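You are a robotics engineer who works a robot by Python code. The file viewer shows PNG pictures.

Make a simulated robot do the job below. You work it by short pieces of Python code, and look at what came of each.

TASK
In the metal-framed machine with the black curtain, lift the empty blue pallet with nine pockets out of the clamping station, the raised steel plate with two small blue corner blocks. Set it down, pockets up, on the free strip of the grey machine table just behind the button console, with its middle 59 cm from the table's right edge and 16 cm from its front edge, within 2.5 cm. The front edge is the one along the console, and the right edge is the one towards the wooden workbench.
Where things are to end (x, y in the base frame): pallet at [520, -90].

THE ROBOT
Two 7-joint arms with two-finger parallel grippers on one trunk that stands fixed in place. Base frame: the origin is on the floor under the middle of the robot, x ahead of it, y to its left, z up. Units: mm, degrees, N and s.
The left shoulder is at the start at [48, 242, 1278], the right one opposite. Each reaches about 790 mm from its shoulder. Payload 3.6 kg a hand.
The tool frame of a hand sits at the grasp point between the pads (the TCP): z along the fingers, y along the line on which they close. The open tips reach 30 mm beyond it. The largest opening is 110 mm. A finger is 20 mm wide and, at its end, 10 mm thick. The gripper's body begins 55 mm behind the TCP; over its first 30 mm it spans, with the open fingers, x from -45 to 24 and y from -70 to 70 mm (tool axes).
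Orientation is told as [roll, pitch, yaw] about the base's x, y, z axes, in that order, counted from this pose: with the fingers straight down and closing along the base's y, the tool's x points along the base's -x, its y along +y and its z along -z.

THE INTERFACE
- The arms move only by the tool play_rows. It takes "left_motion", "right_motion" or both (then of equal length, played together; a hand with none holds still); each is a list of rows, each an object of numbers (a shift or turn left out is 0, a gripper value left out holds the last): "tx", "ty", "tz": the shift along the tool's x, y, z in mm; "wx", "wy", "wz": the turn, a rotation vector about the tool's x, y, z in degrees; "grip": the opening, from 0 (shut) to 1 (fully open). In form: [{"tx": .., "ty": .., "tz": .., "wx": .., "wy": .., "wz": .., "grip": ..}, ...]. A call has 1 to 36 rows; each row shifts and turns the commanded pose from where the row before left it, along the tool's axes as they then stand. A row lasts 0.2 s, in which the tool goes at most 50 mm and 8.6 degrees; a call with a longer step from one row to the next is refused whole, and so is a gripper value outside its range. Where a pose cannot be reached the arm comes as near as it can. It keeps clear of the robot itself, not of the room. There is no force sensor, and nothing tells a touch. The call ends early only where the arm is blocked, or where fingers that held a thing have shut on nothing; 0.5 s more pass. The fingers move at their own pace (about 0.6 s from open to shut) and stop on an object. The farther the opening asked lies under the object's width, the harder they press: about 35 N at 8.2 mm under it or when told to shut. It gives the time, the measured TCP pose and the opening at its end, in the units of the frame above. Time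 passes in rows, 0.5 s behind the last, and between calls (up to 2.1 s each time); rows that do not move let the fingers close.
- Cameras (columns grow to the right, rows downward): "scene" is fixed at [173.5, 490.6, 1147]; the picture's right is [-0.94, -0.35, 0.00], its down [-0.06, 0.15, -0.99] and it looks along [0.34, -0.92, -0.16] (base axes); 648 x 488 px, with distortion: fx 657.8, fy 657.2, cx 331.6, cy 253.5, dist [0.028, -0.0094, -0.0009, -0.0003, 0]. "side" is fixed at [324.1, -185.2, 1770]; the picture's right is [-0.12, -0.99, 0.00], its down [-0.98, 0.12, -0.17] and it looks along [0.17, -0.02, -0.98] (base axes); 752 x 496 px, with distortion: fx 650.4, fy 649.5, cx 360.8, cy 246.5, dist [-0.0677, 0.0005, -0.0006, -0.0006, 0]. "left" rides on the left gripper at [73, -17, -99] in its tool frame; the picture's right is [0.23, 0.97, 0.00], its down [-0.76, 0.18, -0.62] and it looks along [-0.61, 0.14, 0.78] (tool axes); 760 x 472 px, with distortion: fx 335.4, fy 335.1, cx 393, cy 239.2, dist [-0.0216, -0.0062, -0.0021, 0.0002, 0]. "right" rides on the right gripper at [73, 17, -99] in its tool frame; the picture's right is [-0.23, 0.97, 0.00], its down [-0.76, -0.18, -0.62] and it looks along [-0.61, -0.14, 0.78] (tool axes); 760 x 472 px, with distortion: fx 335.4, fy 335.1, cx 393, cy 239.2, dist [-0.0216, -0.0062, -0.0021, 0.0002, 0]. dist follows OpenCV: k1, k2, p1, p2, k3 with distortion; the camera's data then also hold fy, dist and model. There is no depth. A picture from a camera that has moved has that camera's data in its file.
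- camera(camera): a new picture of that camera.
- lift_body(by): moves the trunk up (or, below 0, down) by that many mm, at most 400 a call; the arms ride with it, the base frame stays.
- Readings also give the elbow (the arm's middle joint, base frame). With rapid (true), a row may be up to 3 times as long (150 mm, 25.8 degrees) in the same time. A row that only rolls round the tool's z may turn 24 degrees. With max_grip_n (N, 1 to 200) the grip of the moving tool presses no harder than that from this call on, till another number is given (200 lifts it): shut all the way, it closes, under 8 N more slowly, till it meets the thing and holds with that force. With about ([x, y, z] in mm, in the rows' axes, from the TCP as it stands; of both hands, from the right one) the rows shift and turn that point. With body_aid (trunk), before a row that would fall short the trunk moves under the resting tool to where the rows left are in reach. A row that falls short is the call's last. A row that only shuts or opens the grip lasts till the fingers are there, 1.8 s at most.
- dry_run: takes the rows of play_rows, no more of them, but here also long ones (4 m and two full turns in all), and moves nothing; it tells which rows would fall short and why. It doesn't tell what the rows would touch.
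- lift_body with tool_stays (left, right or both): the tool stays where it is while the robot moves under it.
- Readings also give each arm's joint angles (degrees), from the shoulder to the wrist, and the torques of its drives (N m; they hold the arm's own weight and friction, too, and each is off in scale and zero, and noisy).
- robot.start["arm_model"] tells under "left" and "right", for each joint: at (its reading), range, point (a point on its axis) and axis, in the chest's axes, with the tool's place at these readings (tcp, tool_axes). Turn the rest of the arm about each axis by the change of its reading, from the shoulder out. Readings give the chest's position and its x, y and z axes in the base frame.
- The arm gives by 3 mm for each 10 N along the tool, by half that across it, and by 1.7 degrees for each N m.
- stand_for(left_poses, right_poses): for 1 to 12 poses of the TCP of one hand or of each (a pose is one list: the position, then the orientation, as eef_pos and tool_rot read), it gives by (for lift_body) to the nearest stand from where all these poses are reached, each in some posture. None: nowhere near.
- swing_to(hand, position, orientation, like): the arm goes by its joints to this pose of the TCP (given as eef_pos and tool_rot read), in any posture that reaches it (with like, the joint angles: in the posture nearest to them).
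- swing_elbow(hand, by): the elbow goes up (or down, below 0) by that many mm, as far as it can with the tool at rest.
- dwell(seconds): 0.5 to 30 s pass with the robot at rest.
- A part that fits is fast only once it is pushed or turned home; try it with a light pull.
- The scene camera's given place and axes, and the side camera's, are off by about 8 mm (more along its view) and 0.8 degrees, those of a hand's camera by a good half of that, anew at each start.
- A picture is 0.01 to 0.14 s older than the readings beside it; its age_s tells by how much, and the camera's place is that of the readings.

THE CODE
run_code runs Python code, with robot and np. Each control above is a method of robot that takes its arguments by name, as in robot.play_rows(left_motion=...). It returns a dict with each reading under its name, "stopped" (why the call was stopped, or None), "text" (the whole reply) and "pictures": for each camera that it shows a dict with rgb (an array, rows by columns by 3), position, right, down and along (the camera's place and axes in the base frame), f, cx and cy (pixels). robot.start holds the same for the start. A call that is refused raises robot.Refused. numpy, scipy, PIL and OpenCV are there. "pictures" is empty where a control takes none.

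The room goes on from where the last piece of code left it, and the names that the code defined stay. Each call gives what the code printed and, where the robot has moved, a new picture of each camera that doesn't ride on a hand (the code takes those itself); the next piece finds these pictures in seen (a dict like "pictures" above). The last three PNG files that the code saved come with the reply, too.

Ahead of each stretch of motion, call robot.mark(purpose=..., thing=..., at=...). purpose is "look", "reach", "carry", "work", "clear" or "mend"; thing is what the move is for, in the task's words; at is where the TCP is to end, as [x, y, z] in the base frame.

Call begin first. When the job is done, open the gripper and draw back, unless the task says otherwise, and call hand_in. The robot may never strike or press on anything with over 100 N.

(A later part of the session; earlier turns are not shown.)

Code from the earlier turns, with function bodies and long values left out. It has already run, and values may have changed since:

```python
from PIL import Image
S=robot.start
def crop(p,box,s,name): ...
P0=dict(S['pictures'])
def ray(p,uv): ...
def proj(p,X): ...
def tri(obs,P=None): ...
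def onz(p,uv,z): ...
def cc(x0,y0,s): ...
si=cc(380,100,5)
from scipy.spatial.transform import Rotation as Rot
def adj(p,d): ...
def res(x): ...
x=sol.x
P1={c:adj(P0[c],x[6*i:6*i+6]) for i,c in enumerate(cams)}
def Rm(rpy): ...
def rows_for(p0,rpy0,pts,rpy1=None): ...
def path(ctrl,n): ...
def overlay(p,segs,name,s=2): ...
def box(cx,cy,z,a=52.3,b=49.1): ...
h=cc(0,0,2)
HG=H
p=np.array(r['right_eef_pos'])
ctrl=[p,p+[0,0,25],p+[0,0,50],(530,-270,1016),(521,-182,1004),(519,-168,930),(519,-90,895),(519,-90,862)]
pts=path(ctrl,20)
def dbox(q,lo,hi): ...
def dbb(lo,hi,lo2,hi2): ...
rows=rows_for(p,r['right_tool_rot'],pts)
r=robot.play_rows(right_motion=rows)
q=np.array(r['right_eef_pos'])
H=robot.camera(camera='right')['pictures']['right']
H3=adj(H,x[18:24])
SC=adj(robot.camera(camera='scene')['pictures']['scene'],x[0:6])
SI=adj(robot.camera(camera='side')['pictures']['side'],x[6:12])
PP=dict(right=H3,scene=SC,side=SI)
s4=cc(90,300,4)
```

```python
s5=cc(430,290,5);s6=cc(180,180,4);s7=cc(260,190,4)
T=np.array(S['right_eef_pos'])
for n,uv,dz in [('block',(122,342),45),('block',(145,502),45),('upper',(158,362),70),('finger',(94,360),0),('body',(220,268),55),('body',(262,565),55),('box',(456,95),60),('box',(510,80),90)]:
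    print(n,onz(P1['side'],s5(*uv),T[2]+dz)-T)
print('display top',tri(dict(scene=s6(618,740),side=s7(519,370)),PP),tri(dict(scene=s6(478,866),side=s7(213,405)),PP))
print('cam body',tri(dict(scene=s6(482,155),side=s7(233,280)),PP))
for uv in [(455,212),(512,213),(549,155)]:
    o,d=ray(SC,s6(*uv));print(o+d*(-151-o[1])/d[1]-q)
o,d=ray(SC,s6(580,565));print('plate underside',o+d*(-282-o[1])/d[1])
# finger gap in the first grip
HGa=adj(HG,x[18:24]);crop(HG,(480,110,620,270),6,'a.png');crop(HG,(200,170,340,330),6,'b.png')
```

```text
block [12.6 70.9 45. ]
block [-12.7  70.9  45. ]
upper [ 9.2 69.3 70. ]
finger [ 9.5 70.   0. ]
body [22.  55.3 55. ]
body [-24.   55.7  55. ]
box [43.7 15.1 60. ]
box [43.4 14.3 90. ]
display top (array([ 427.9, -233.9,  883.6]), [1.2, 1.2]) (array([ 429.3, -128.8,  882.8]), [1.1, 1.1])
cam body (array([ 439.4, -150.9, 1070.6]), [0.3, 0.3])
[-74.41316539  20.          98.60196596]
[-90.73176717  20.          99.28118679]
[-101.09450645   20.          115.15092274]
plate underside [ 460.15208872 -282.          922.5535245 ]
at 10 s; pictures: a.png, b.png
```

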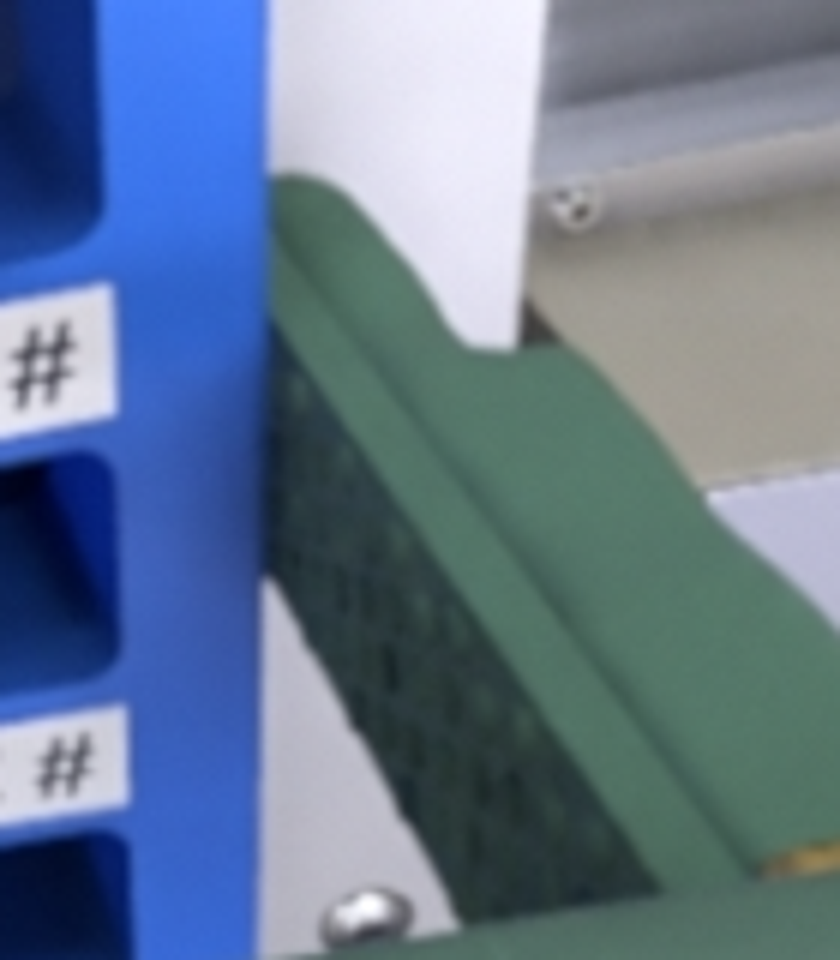

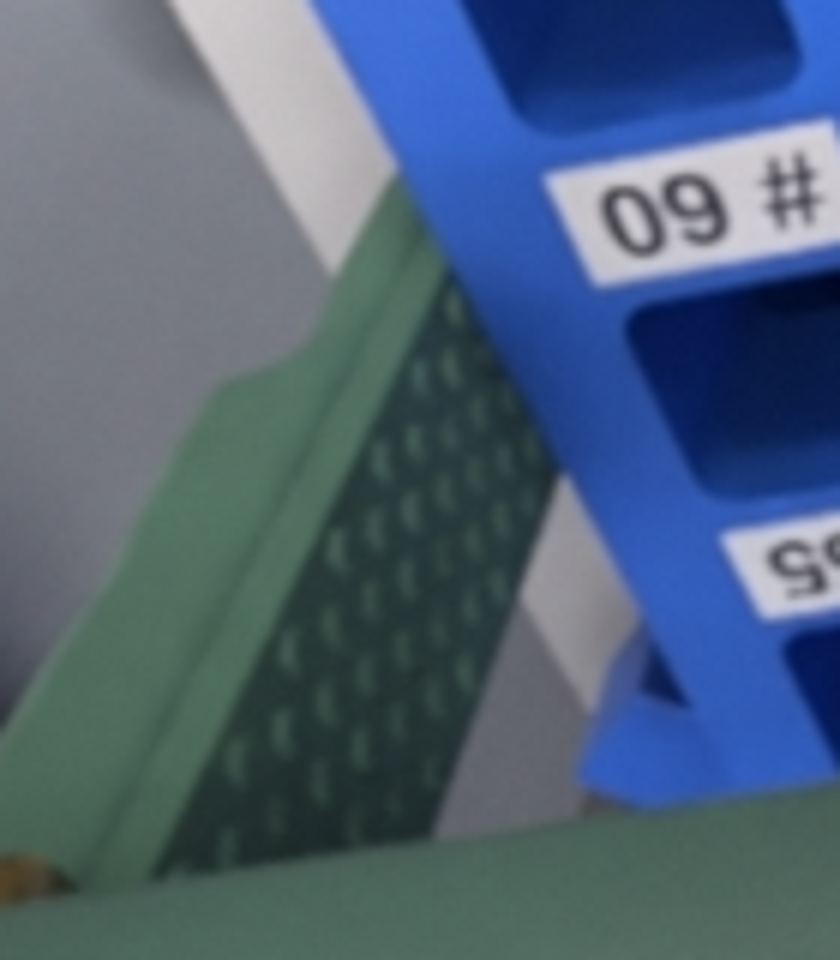

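```python
p=np.array(r['right_eef_pos']);yaw=-8.5
rows=rows_for(p,r['right_tool_rot'],path([p,(522,-194,922),(522,-199,878)],7),[0,0,yaw])
for a in rows:a['grip']=1.0
d=robot.dry_run(right_motion=rows)['text'];print(d)
def box2(c,yaw,a=52,b=49):
    R_=Rot.from_euler('z',yaw,degrees=True).as_matrix()
    cs=[np.array(c)+R_@[i*a,j*b,0] for i,j in[(1,1),(-1,1),(-1,-1),(1,-1)]];return [(cs[i],cs[(i+1)%4]) for i in range(4)]
if 'every row' in d:
    robot.mark(purpose='mend',thing='blue pallet',at=[522,-201,835])
    r=robot.play_rows(right_motion=rows,max_grip_n=200);print(r['text'])
    H=adj(robot.camera(camera='right')['pictures']['right'],x[18:24]);q=np.array(r['right_eef_pos'])
    overlay(H,box2((518.5,-200.8,830.5),yaw)+box2((q[0],q[1],830.5),r['right_tool_rot'][2],10,55),'a.png')
```

```text
every row is in reach
clock: 12.4
left_eef_pos: [473.8, -34.4, 1227.1]
left_tool_rot: [-0.1, 0.0, -0.1]
left_opening: 110.0
left_joint angles: [111.1, 1.7, -87.9, 69.7, 146.6, -121.4, 111.1]
left_joint torques: [17.24, 2.58, 7.44, 0.1, -0.04, -0.13, 0.12]
left_elbow: [345.0, 221.4, 1370.5]
right_eef_pos: [520.9, -199.2, 878.7]
right_tool_rot: [-0.2, 0.0, -8.5]
right_opening: 109.9
right_joint angles: [54.7, 26.3, -61.2, 72.5, 87.4, -105.2, 79.9]
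right_joint torques: [14.79, 1.77, 6.09, 3.23, -0.02, -0.07, -0.01]
right_elbow: [281.1, -357.4, 1104.4]
right joints allow a turn about the tool's z of: [90.0, -250.0]
trunk travel left (down, up): [-392.0, 371.0]
chest position: [28.9, 0.1, 1279.4]
chest axes: [[0.997, 0.0, -0.078], [0.0, 1.0, 0.0001], [0.078, -0.0001, 0.997]]
at 12 s; pictures: scene, side, a.png
```

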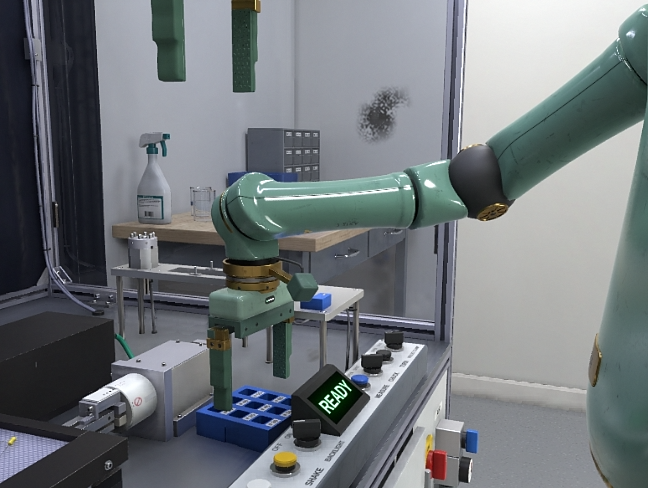

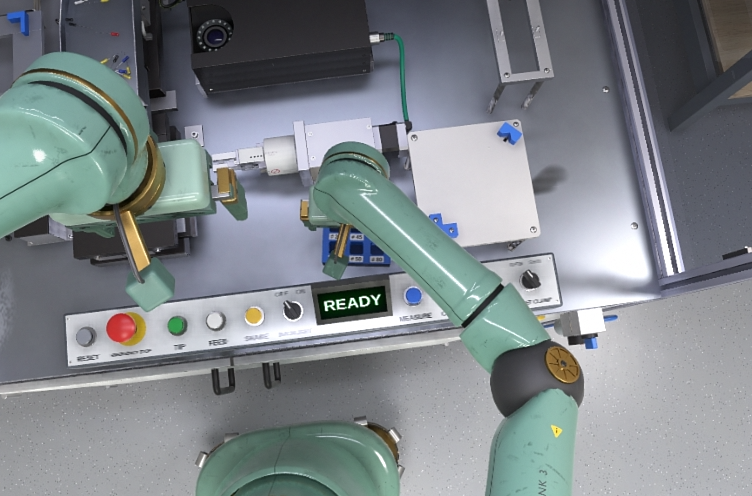

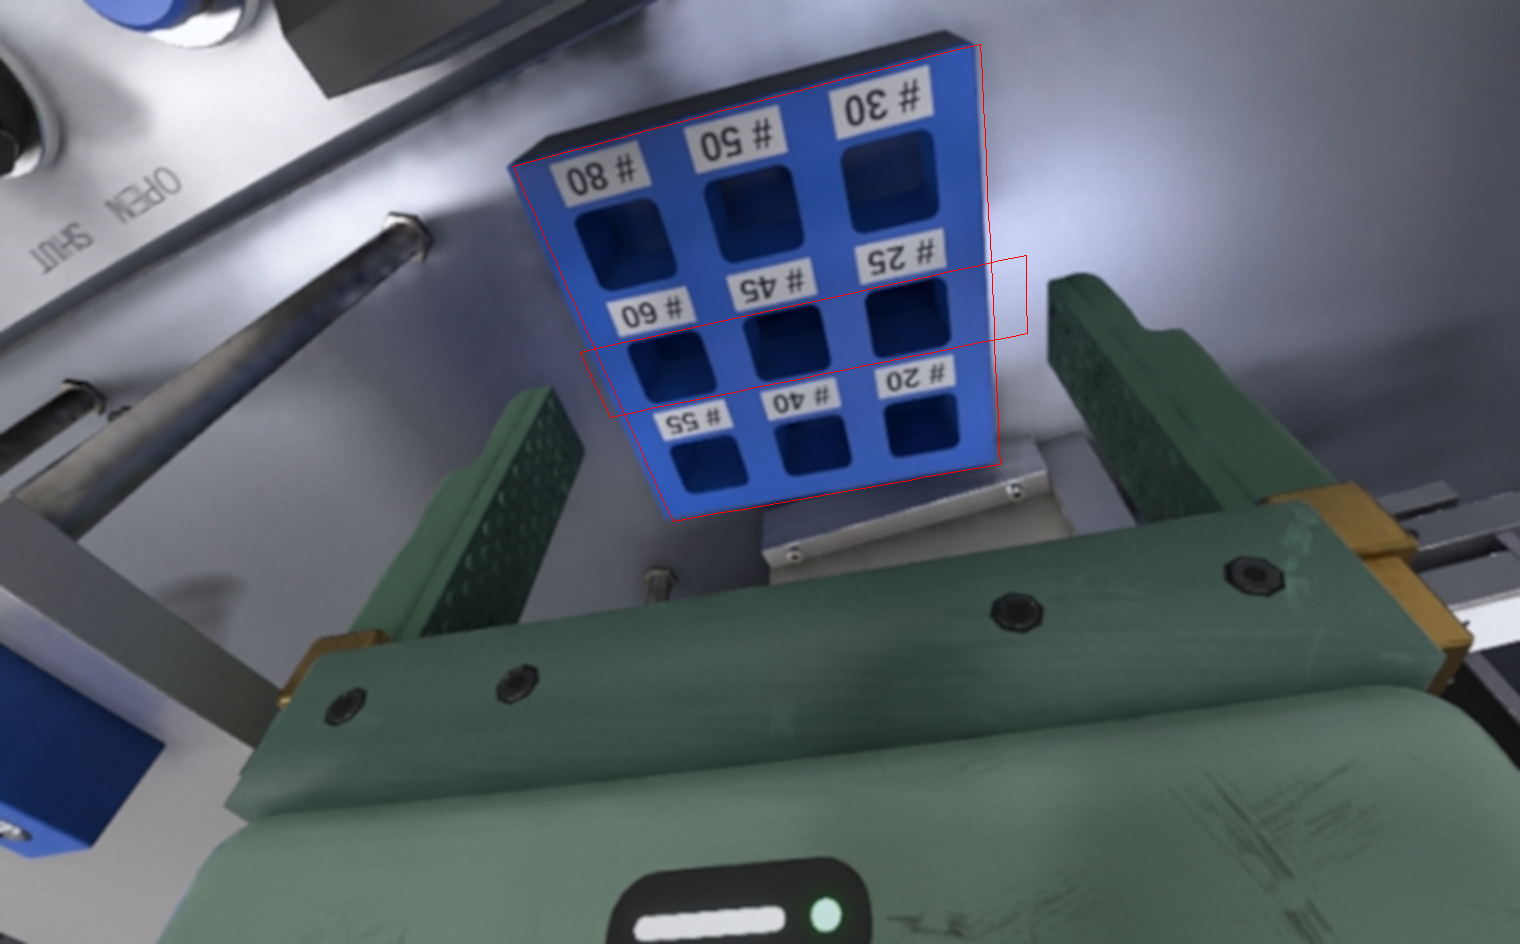

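```python
p=np.array(r['right_eef_pos'])
rows=rows_for(p,r['right_tool_rot'],path([p,(521.6,-200.6,862),(522.3,-201.3,835.7)],5))
robot.mark(purpose='mend',thing='blue pallet',at=[522.3,-201.3,835.7])
r=robot.play_rows(right_motion=rows+[{'grip':0}]);print(r['text'])
HG2=robot.camera(camera='right')['pictures']['right'];G2=r
overlay(adj(HG2,x[18:24]),box2((518.4,-201.6,830.5),yaw),'a.png')
crop(robot.camera(camera='scene')['pictures']['scene'],(160,320,350,480),5,'b.png')
```

```text
clock: 15.2
left_eef_pos: [473.8, -34.4, 1227.1]
left_tool_rot: [-0.1, 0.0, -0.1]
left_opening: 110.0
left_joint angles: [111.2, 1.7, -87.9, 69.7, 146.6, -121.4, 111.1]
left_joint torques: [17.03, 2.98, 7.47, 0.18, 0.09, -0.08, 0.03]
left_elbow: [345.0, 221.4, 1370.5]
right_eef_pos: [521.9, -199.4, 836.6]
right_tool_rot: [-0.2, -0.1, -8.5]
right_opening: 99.6
right_joint angles: [52.2, 23.3, -61.5, 65.0, 81.4, -97.5, 73.1]
right_joint torques: [17.5, 1.86, 6.27, 3.61, 0.0, -0.06, 0.0]
right_elbow: [273.1, -339.1, 1086.7]
right joints allow a turn about the tool's z of: [100.0, -240.0]
trunk travel left (down, up): [-392.0, 371.0]
chest position: [28.9, -0.0, 1279.4]
chest axes: [[0.997, 0.0, -0.078], [0.0, 1.0, 0.0001], [0.078, -0.0001, 0.997]]
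at 15 s; pictures: scene, side, a.png, b.png
```

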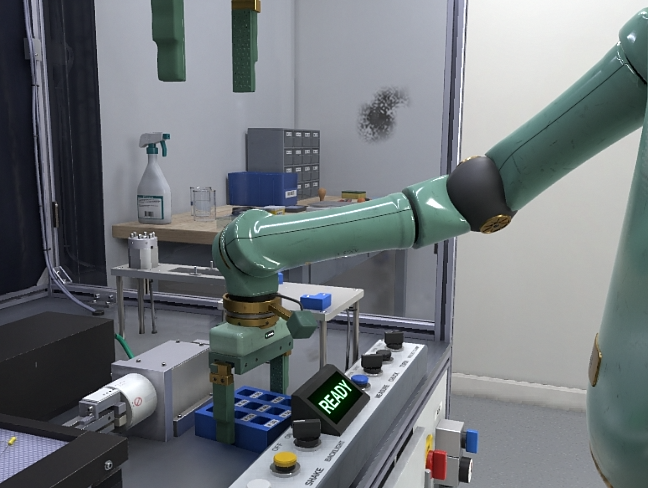

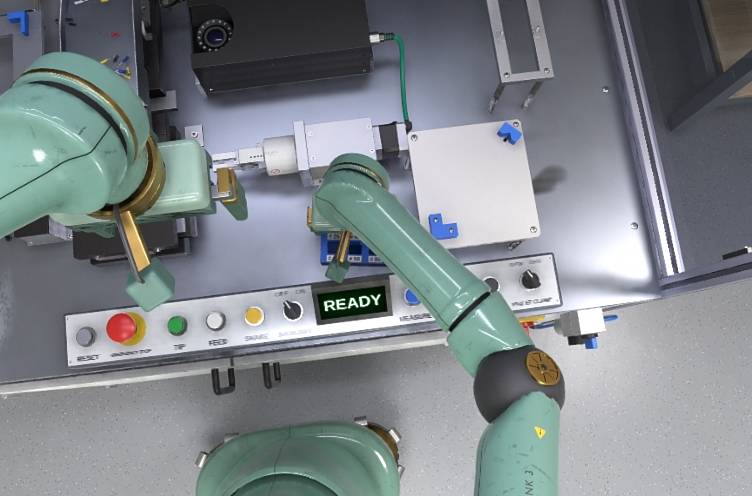

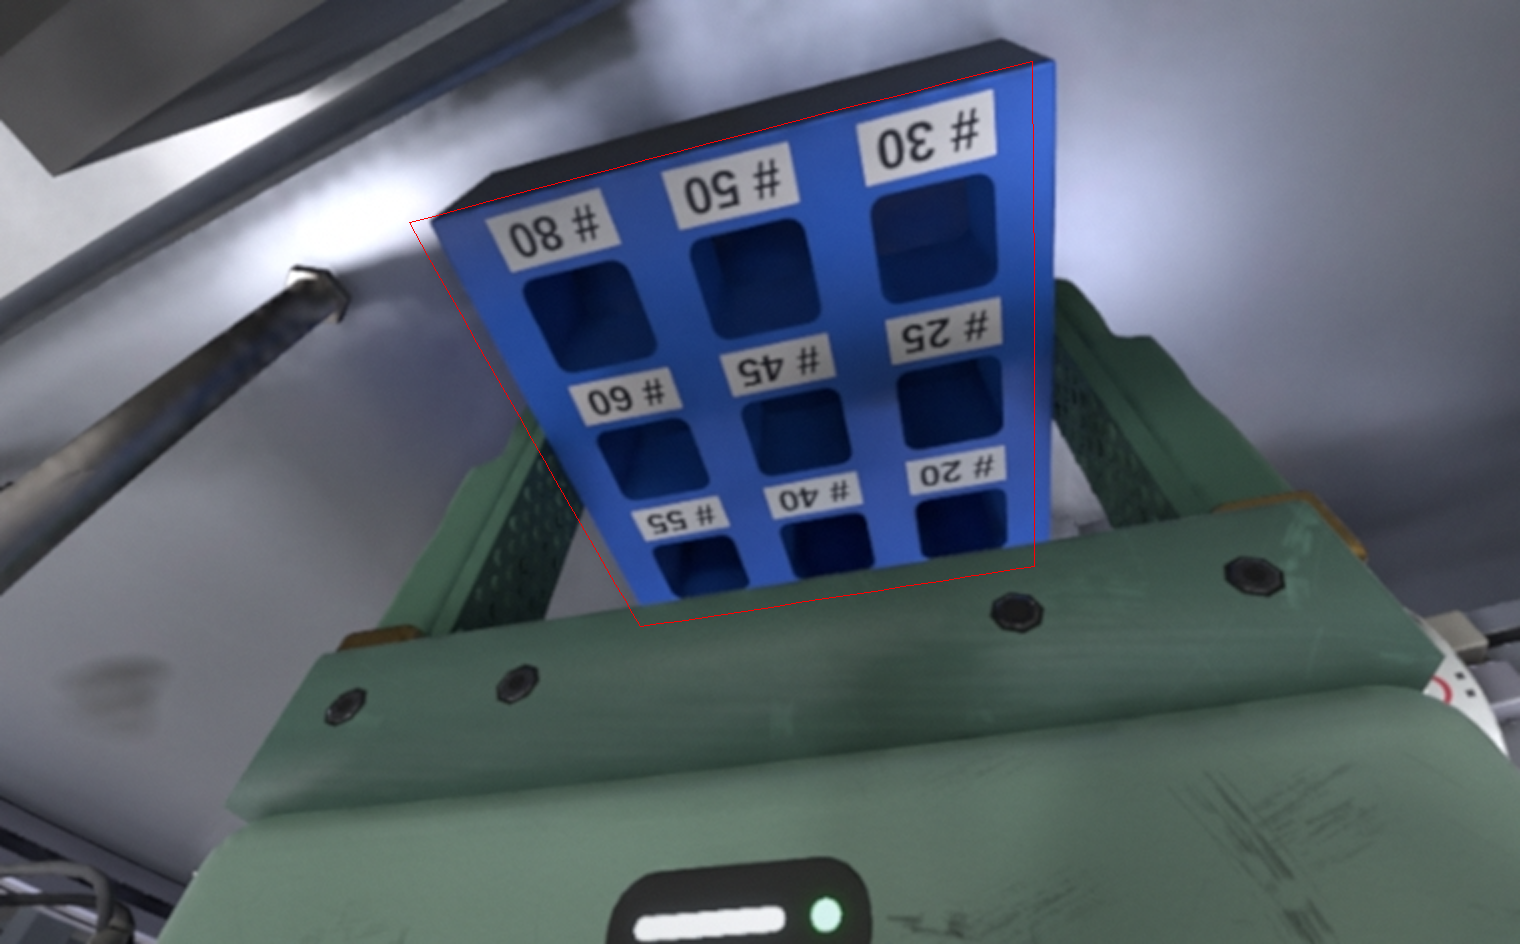

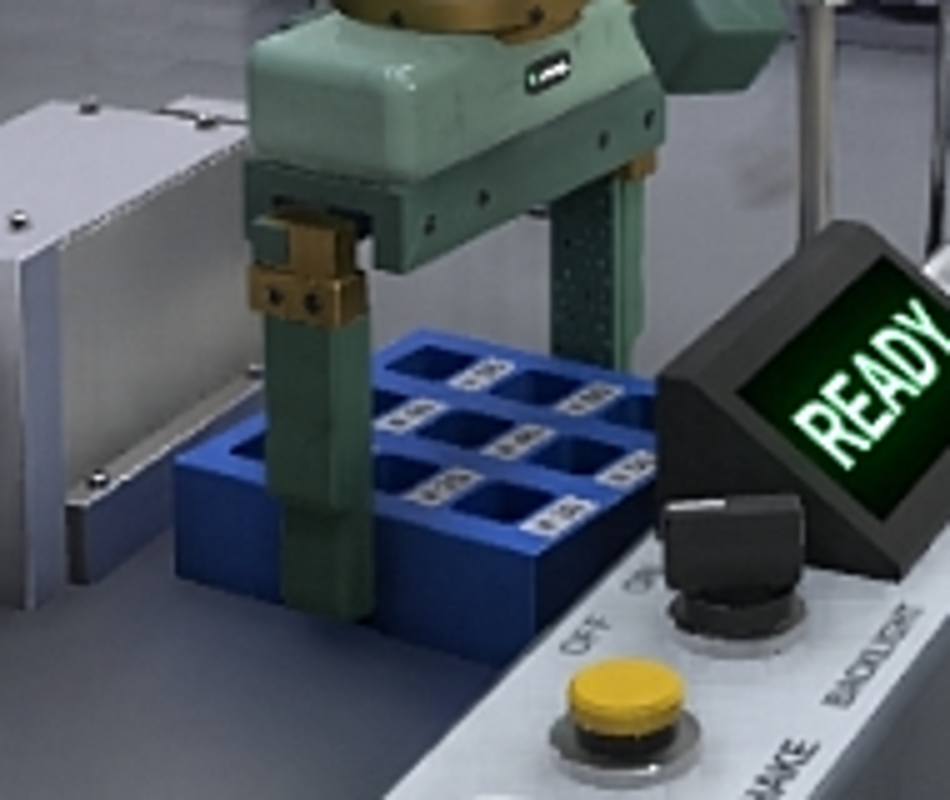

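```python
p=np.array(r['right_eef_pos'])
pts=path([p,p+[0,0,17],(523,-145,855),(523.2,-90,854),(523.2,-90,835.4)],13)
ra=r['right_tool_rot'];rb=[ra[0],ra[1],0]
rows=rows_for(p,ra,pts[:2])+rows_for(pts[1],ra,pts[2:-3],rb)+rows_for(pts[-4],rb,pts[-3:])
d=robot.dry_run(right_motion=rows)['text'];print(d)
if 'every row' in d:
    robot.mark(purpose='carry',thing='blue pallet',at=[523.2,-90,835.4])
    r=robot.play_rows(right_motion=rows);print(r['text'])
    H=adj(robot.camera(camera='right')['pictures']['right'],x[18:24])
    overlay(H,box2((520,-90,830.5),0),'a.png')
    SC=adj(robot.camera(camera='scene')['pictures']['scene'],x[0:6])
    overlay(SC,box2((520,-90,800.5),0),'b.png',5);Image.open('b.png').crop((500,1700,1700,2440)).save('b.png')
```

```text
every row is in reach
clock: 18.4
left_eef_pos: [473.9, -34.3, 1227.0]
left_tool_rot: [-0.1, 0.0, -0.1]
left_opening: 110.0
left_joint angles: [111.1, 1.7, -87.9, 69.7, 146.6, -121.4, 111.1]
left_joint torques: [17.28, 3.49, 7.47, 0.13, 0.16, -0.07, 0.15]
left_elbow: [345.0, 221.4, 1370.5]
right_eef_pos: [524.4, -91.5, 836.0]
right_tool_rot: [0.1, -0.1, -0.2]
right_opening: 99.6
right_joint angles: [55.2, 8.5, -64.8, 55.4, 78.1, -97.3, 71.1]
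right_joint torques: [14.97, -0.69, 4.43, 3.16, -0.04, -0.07, -0.03]
right_elbow: [296.0, -261.4, 1090.2]
right joints allow a turn about the tool's z of: [100.0, -240.0]
trunk travel left (down, up): [-392.0, 371.0]
chest position: [29.0, 0.1, 1279.4]
chest axes: [[0.997, 0.0, -0.078], [0.0, 1.0, 0.0001], [0.078, -0.0001, 0.997]]
at 18 s; pictures: scene, side, a.png, b.png
```

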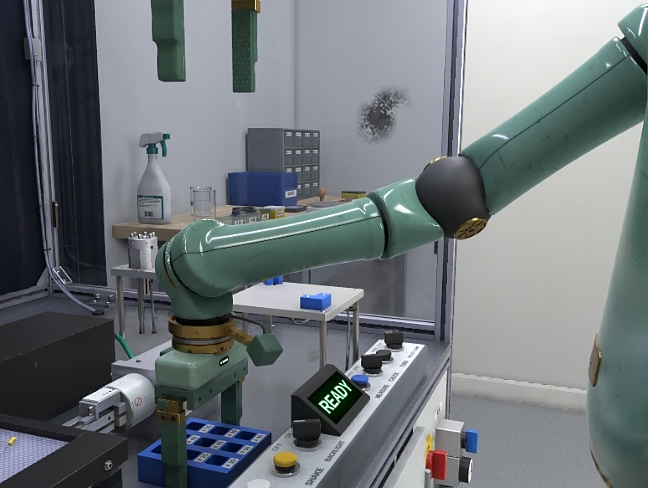

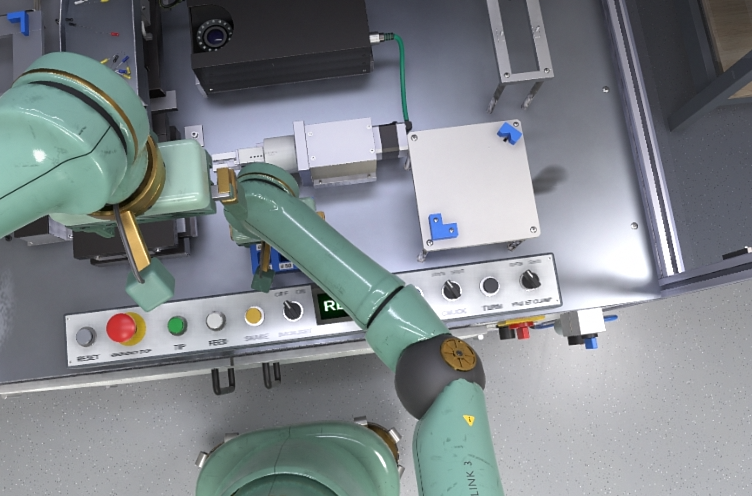

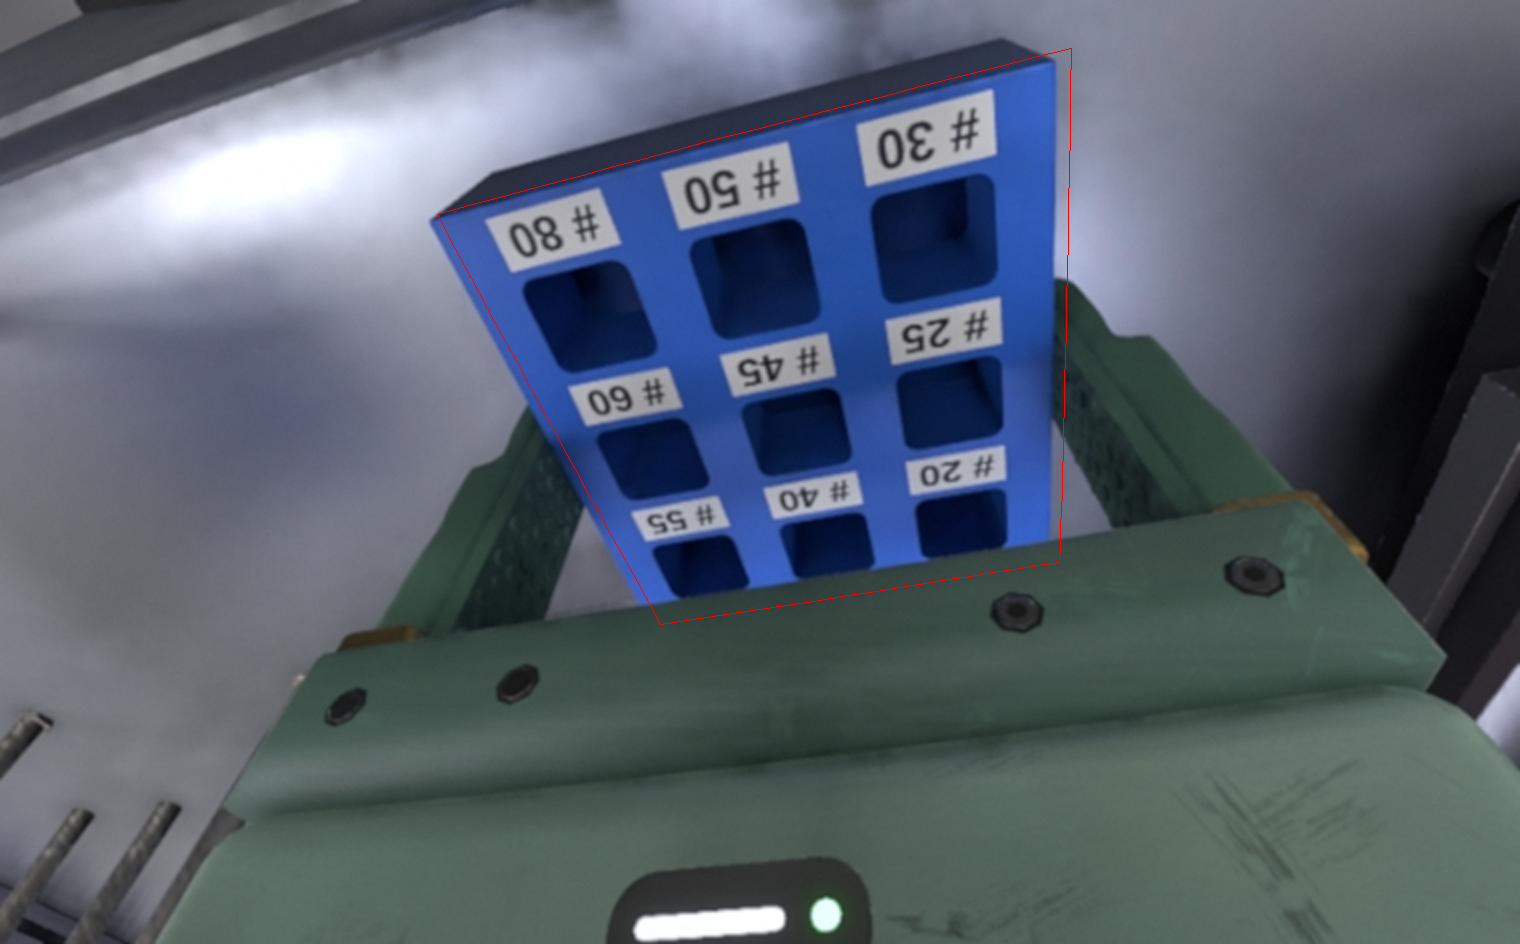

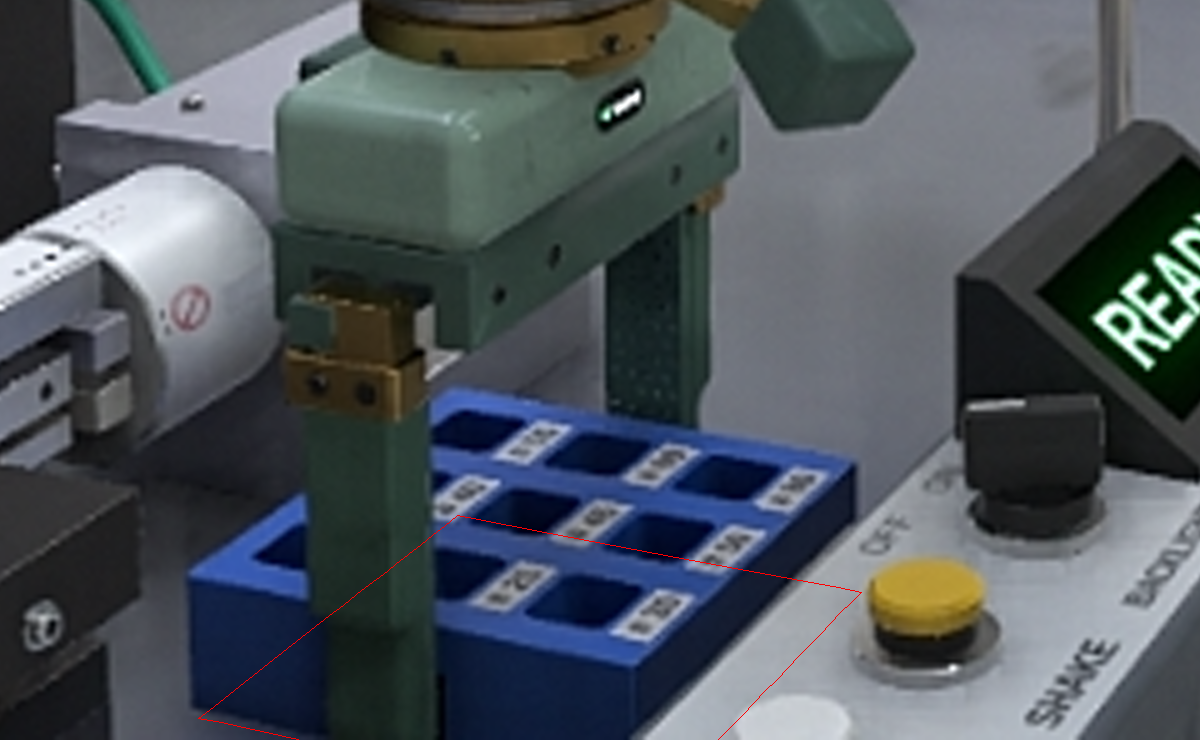

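```python
p=np.array(r['right_eef_pos'])
pts=path([p,p+[0,0,40],p+[0,0,72],(522,-175,960)],9)
rows=[{'grip':1.0}]+rows_for(p,r['right_tool_rot'],pts)
d=robot.dry_run(right_motion=rows)['text'];print(d)
if 'every row' in d:
    robot.mark(purpose='clear',thing='blue pallet',at=[522,-175,960])
    r=robot.play_rows(right_motion=rows);print(r['text'])
    H=adj(robot.camera(camera='right')['pictures']['right'],x[18:24])
    overlay(H,box2((520,-90,830.5),0),'a.png')
    SI=adj(robot.camera(camera='side')['pictures']['side'],x[6:12])
    overlay(SI,box2((520,-90,830.5),0),'b.png')
```

```text
every row is in reach
clock: 21.0
left_eef_pos: [473.8, -34.4, 1227.1]
left_tool_rot: [-0.1, 0.0, -0.1]
left_opening: 110.0
left_joint angles: [111.1, 1.7, -87.9, 69.7, 146.6, -121.4, 111.1]
left_joint torques: [17.67, 3.13, 7.21, -0.02, -0.06, -0.05, 0.12]
left_elbow: [345.0, 221.4, 1370.5]
right_eef_pos: [522.1, -174.8, 960.4]
right_tool_rot: [0.1, -0.2, -0.2]
right_opening: 109.9
right_joint angles: [61.0, 26.6, -60.1, 81.2, 99.1, -119.7, 85.6]
right_joint torques: [16.5, 1.65, 6.61, 2.21, -0.04, 0.02, -0.08]
right_elbow: [299.4, -358.2, 1127.8]
right joints allow a turn about the tool's z of: [90.0, -260.0]
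trunk travel left (down, up): [-392.0, 371.0]
chest position: [28.8, 0.1, 1279.4]
chest axes: [[0.997, 0.0, -0.0779], [0.0, 1.0, 0.0001], [0.0779, -0.0001, 0.997]]
at 21 s; pictures: scene, side, a.png, b.png
```

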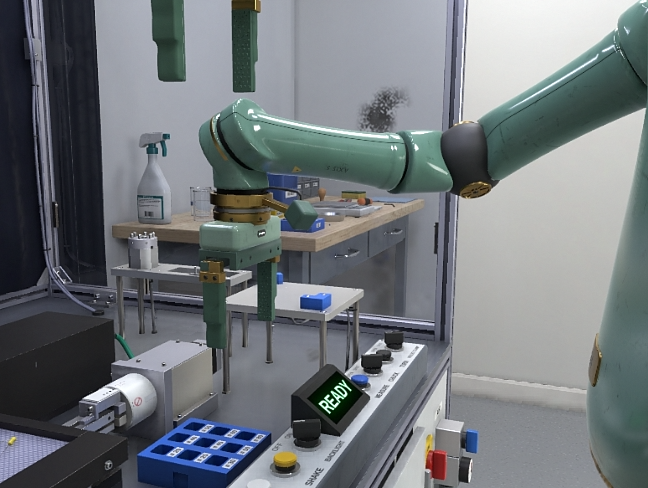

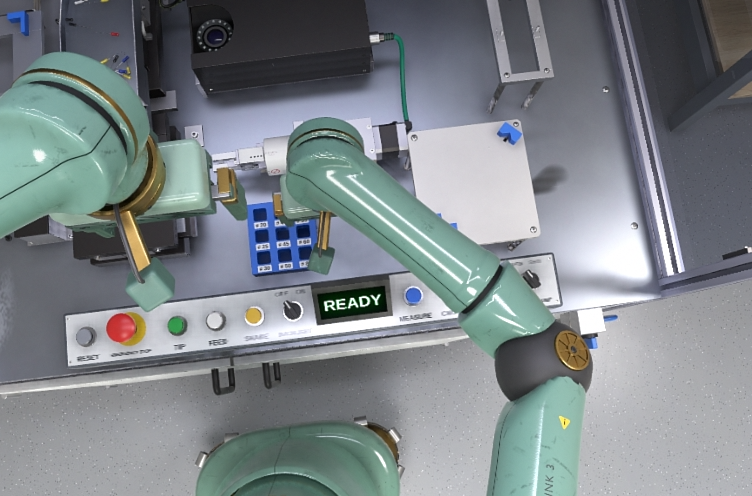

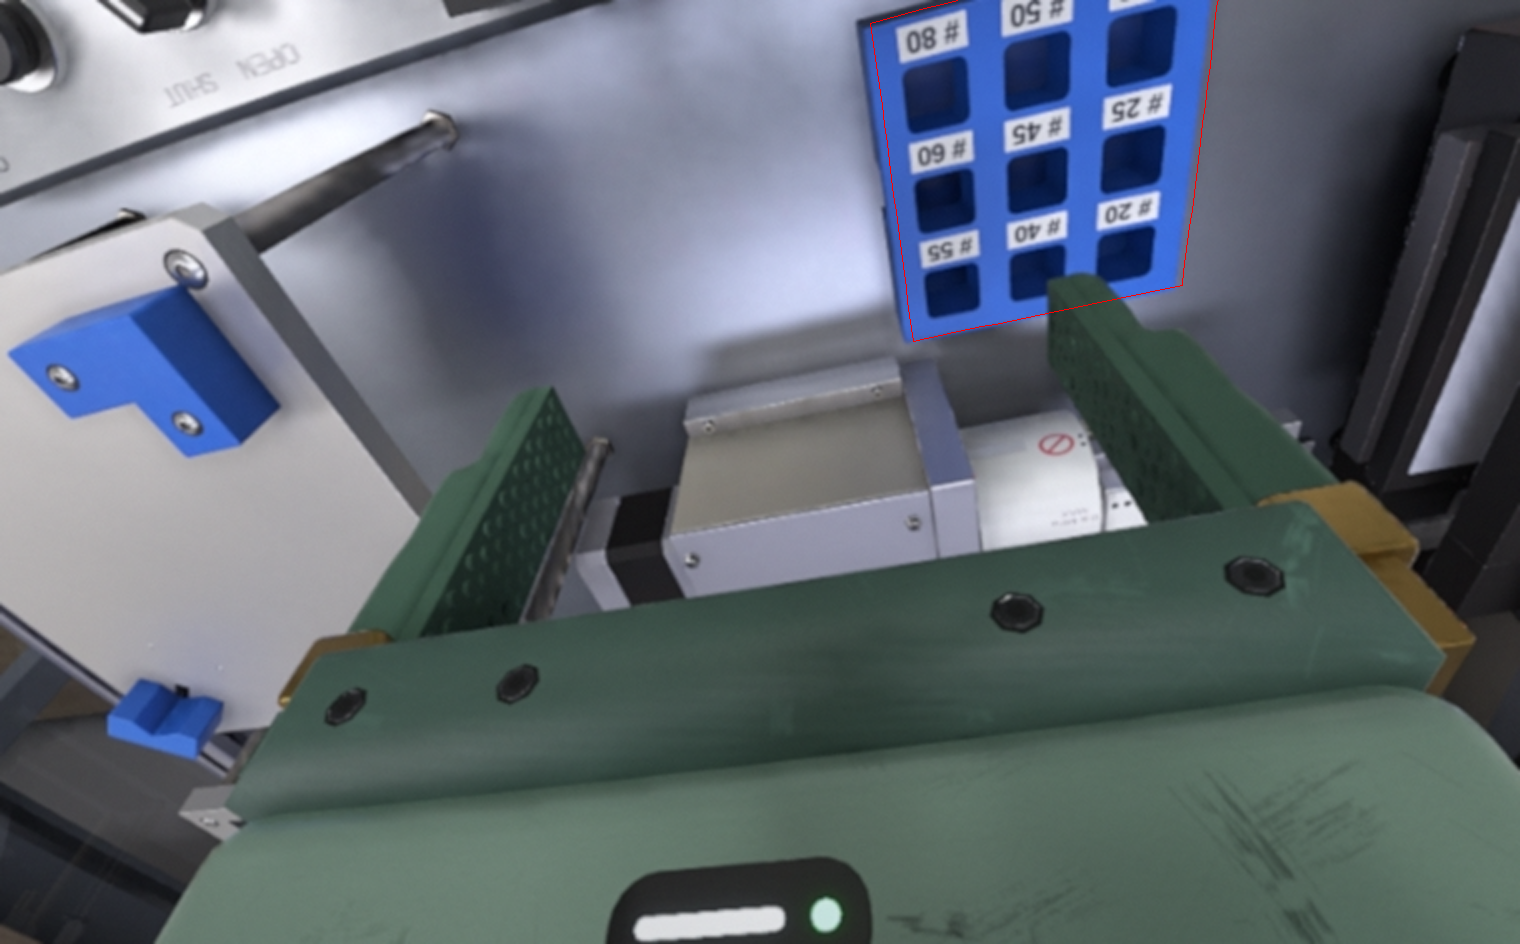

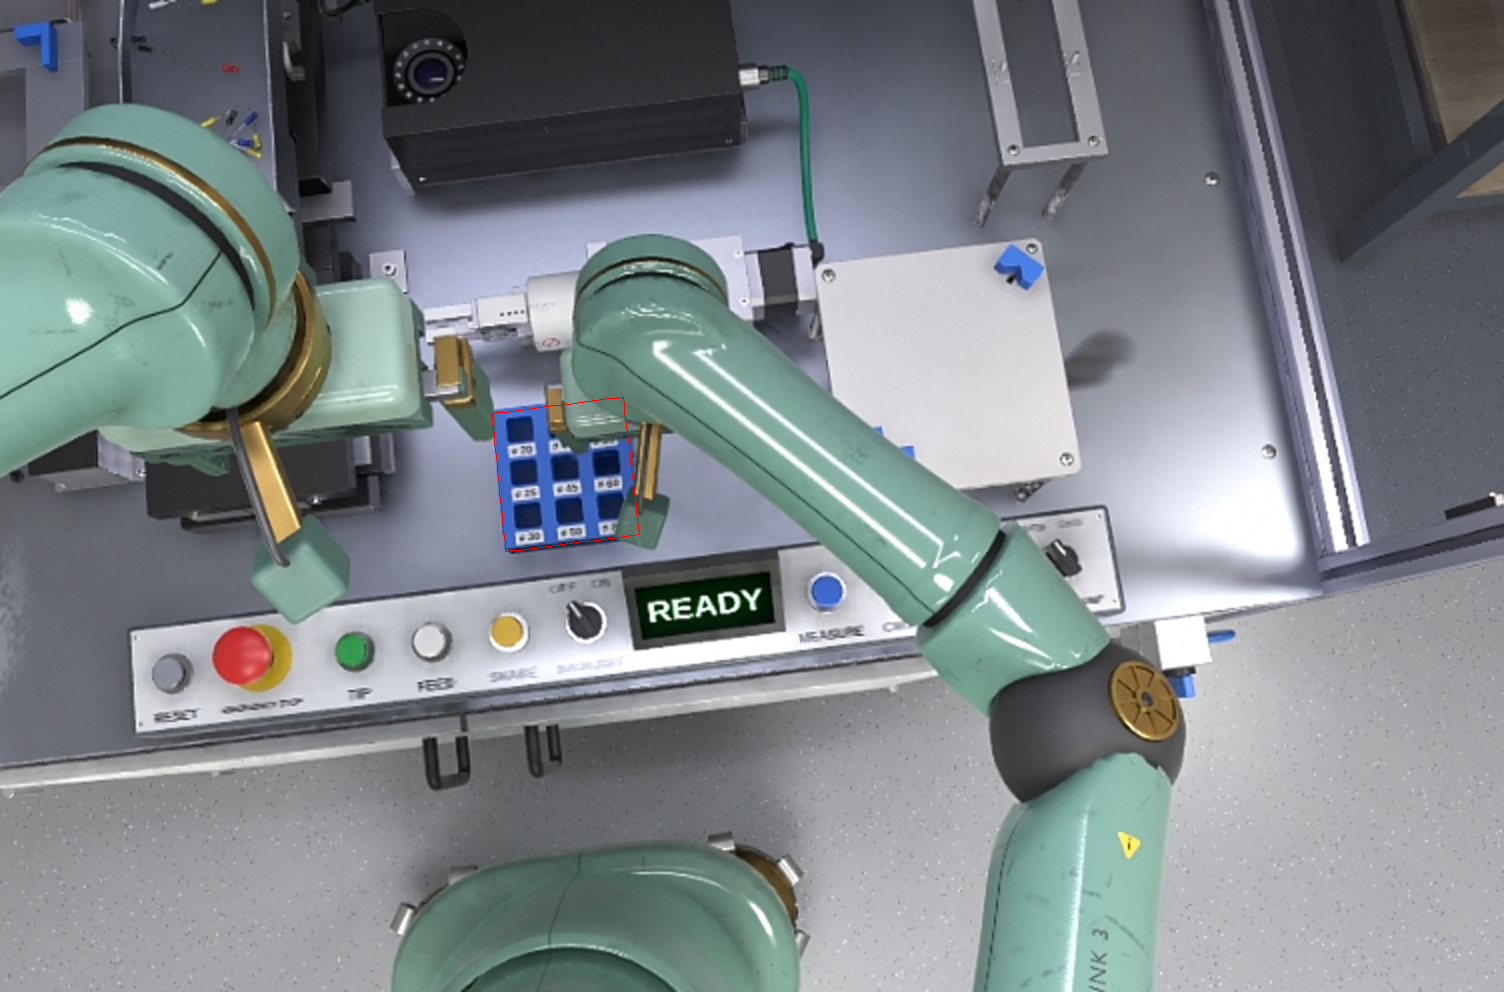

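Request:
hand_in()

```text
Handed in.
```

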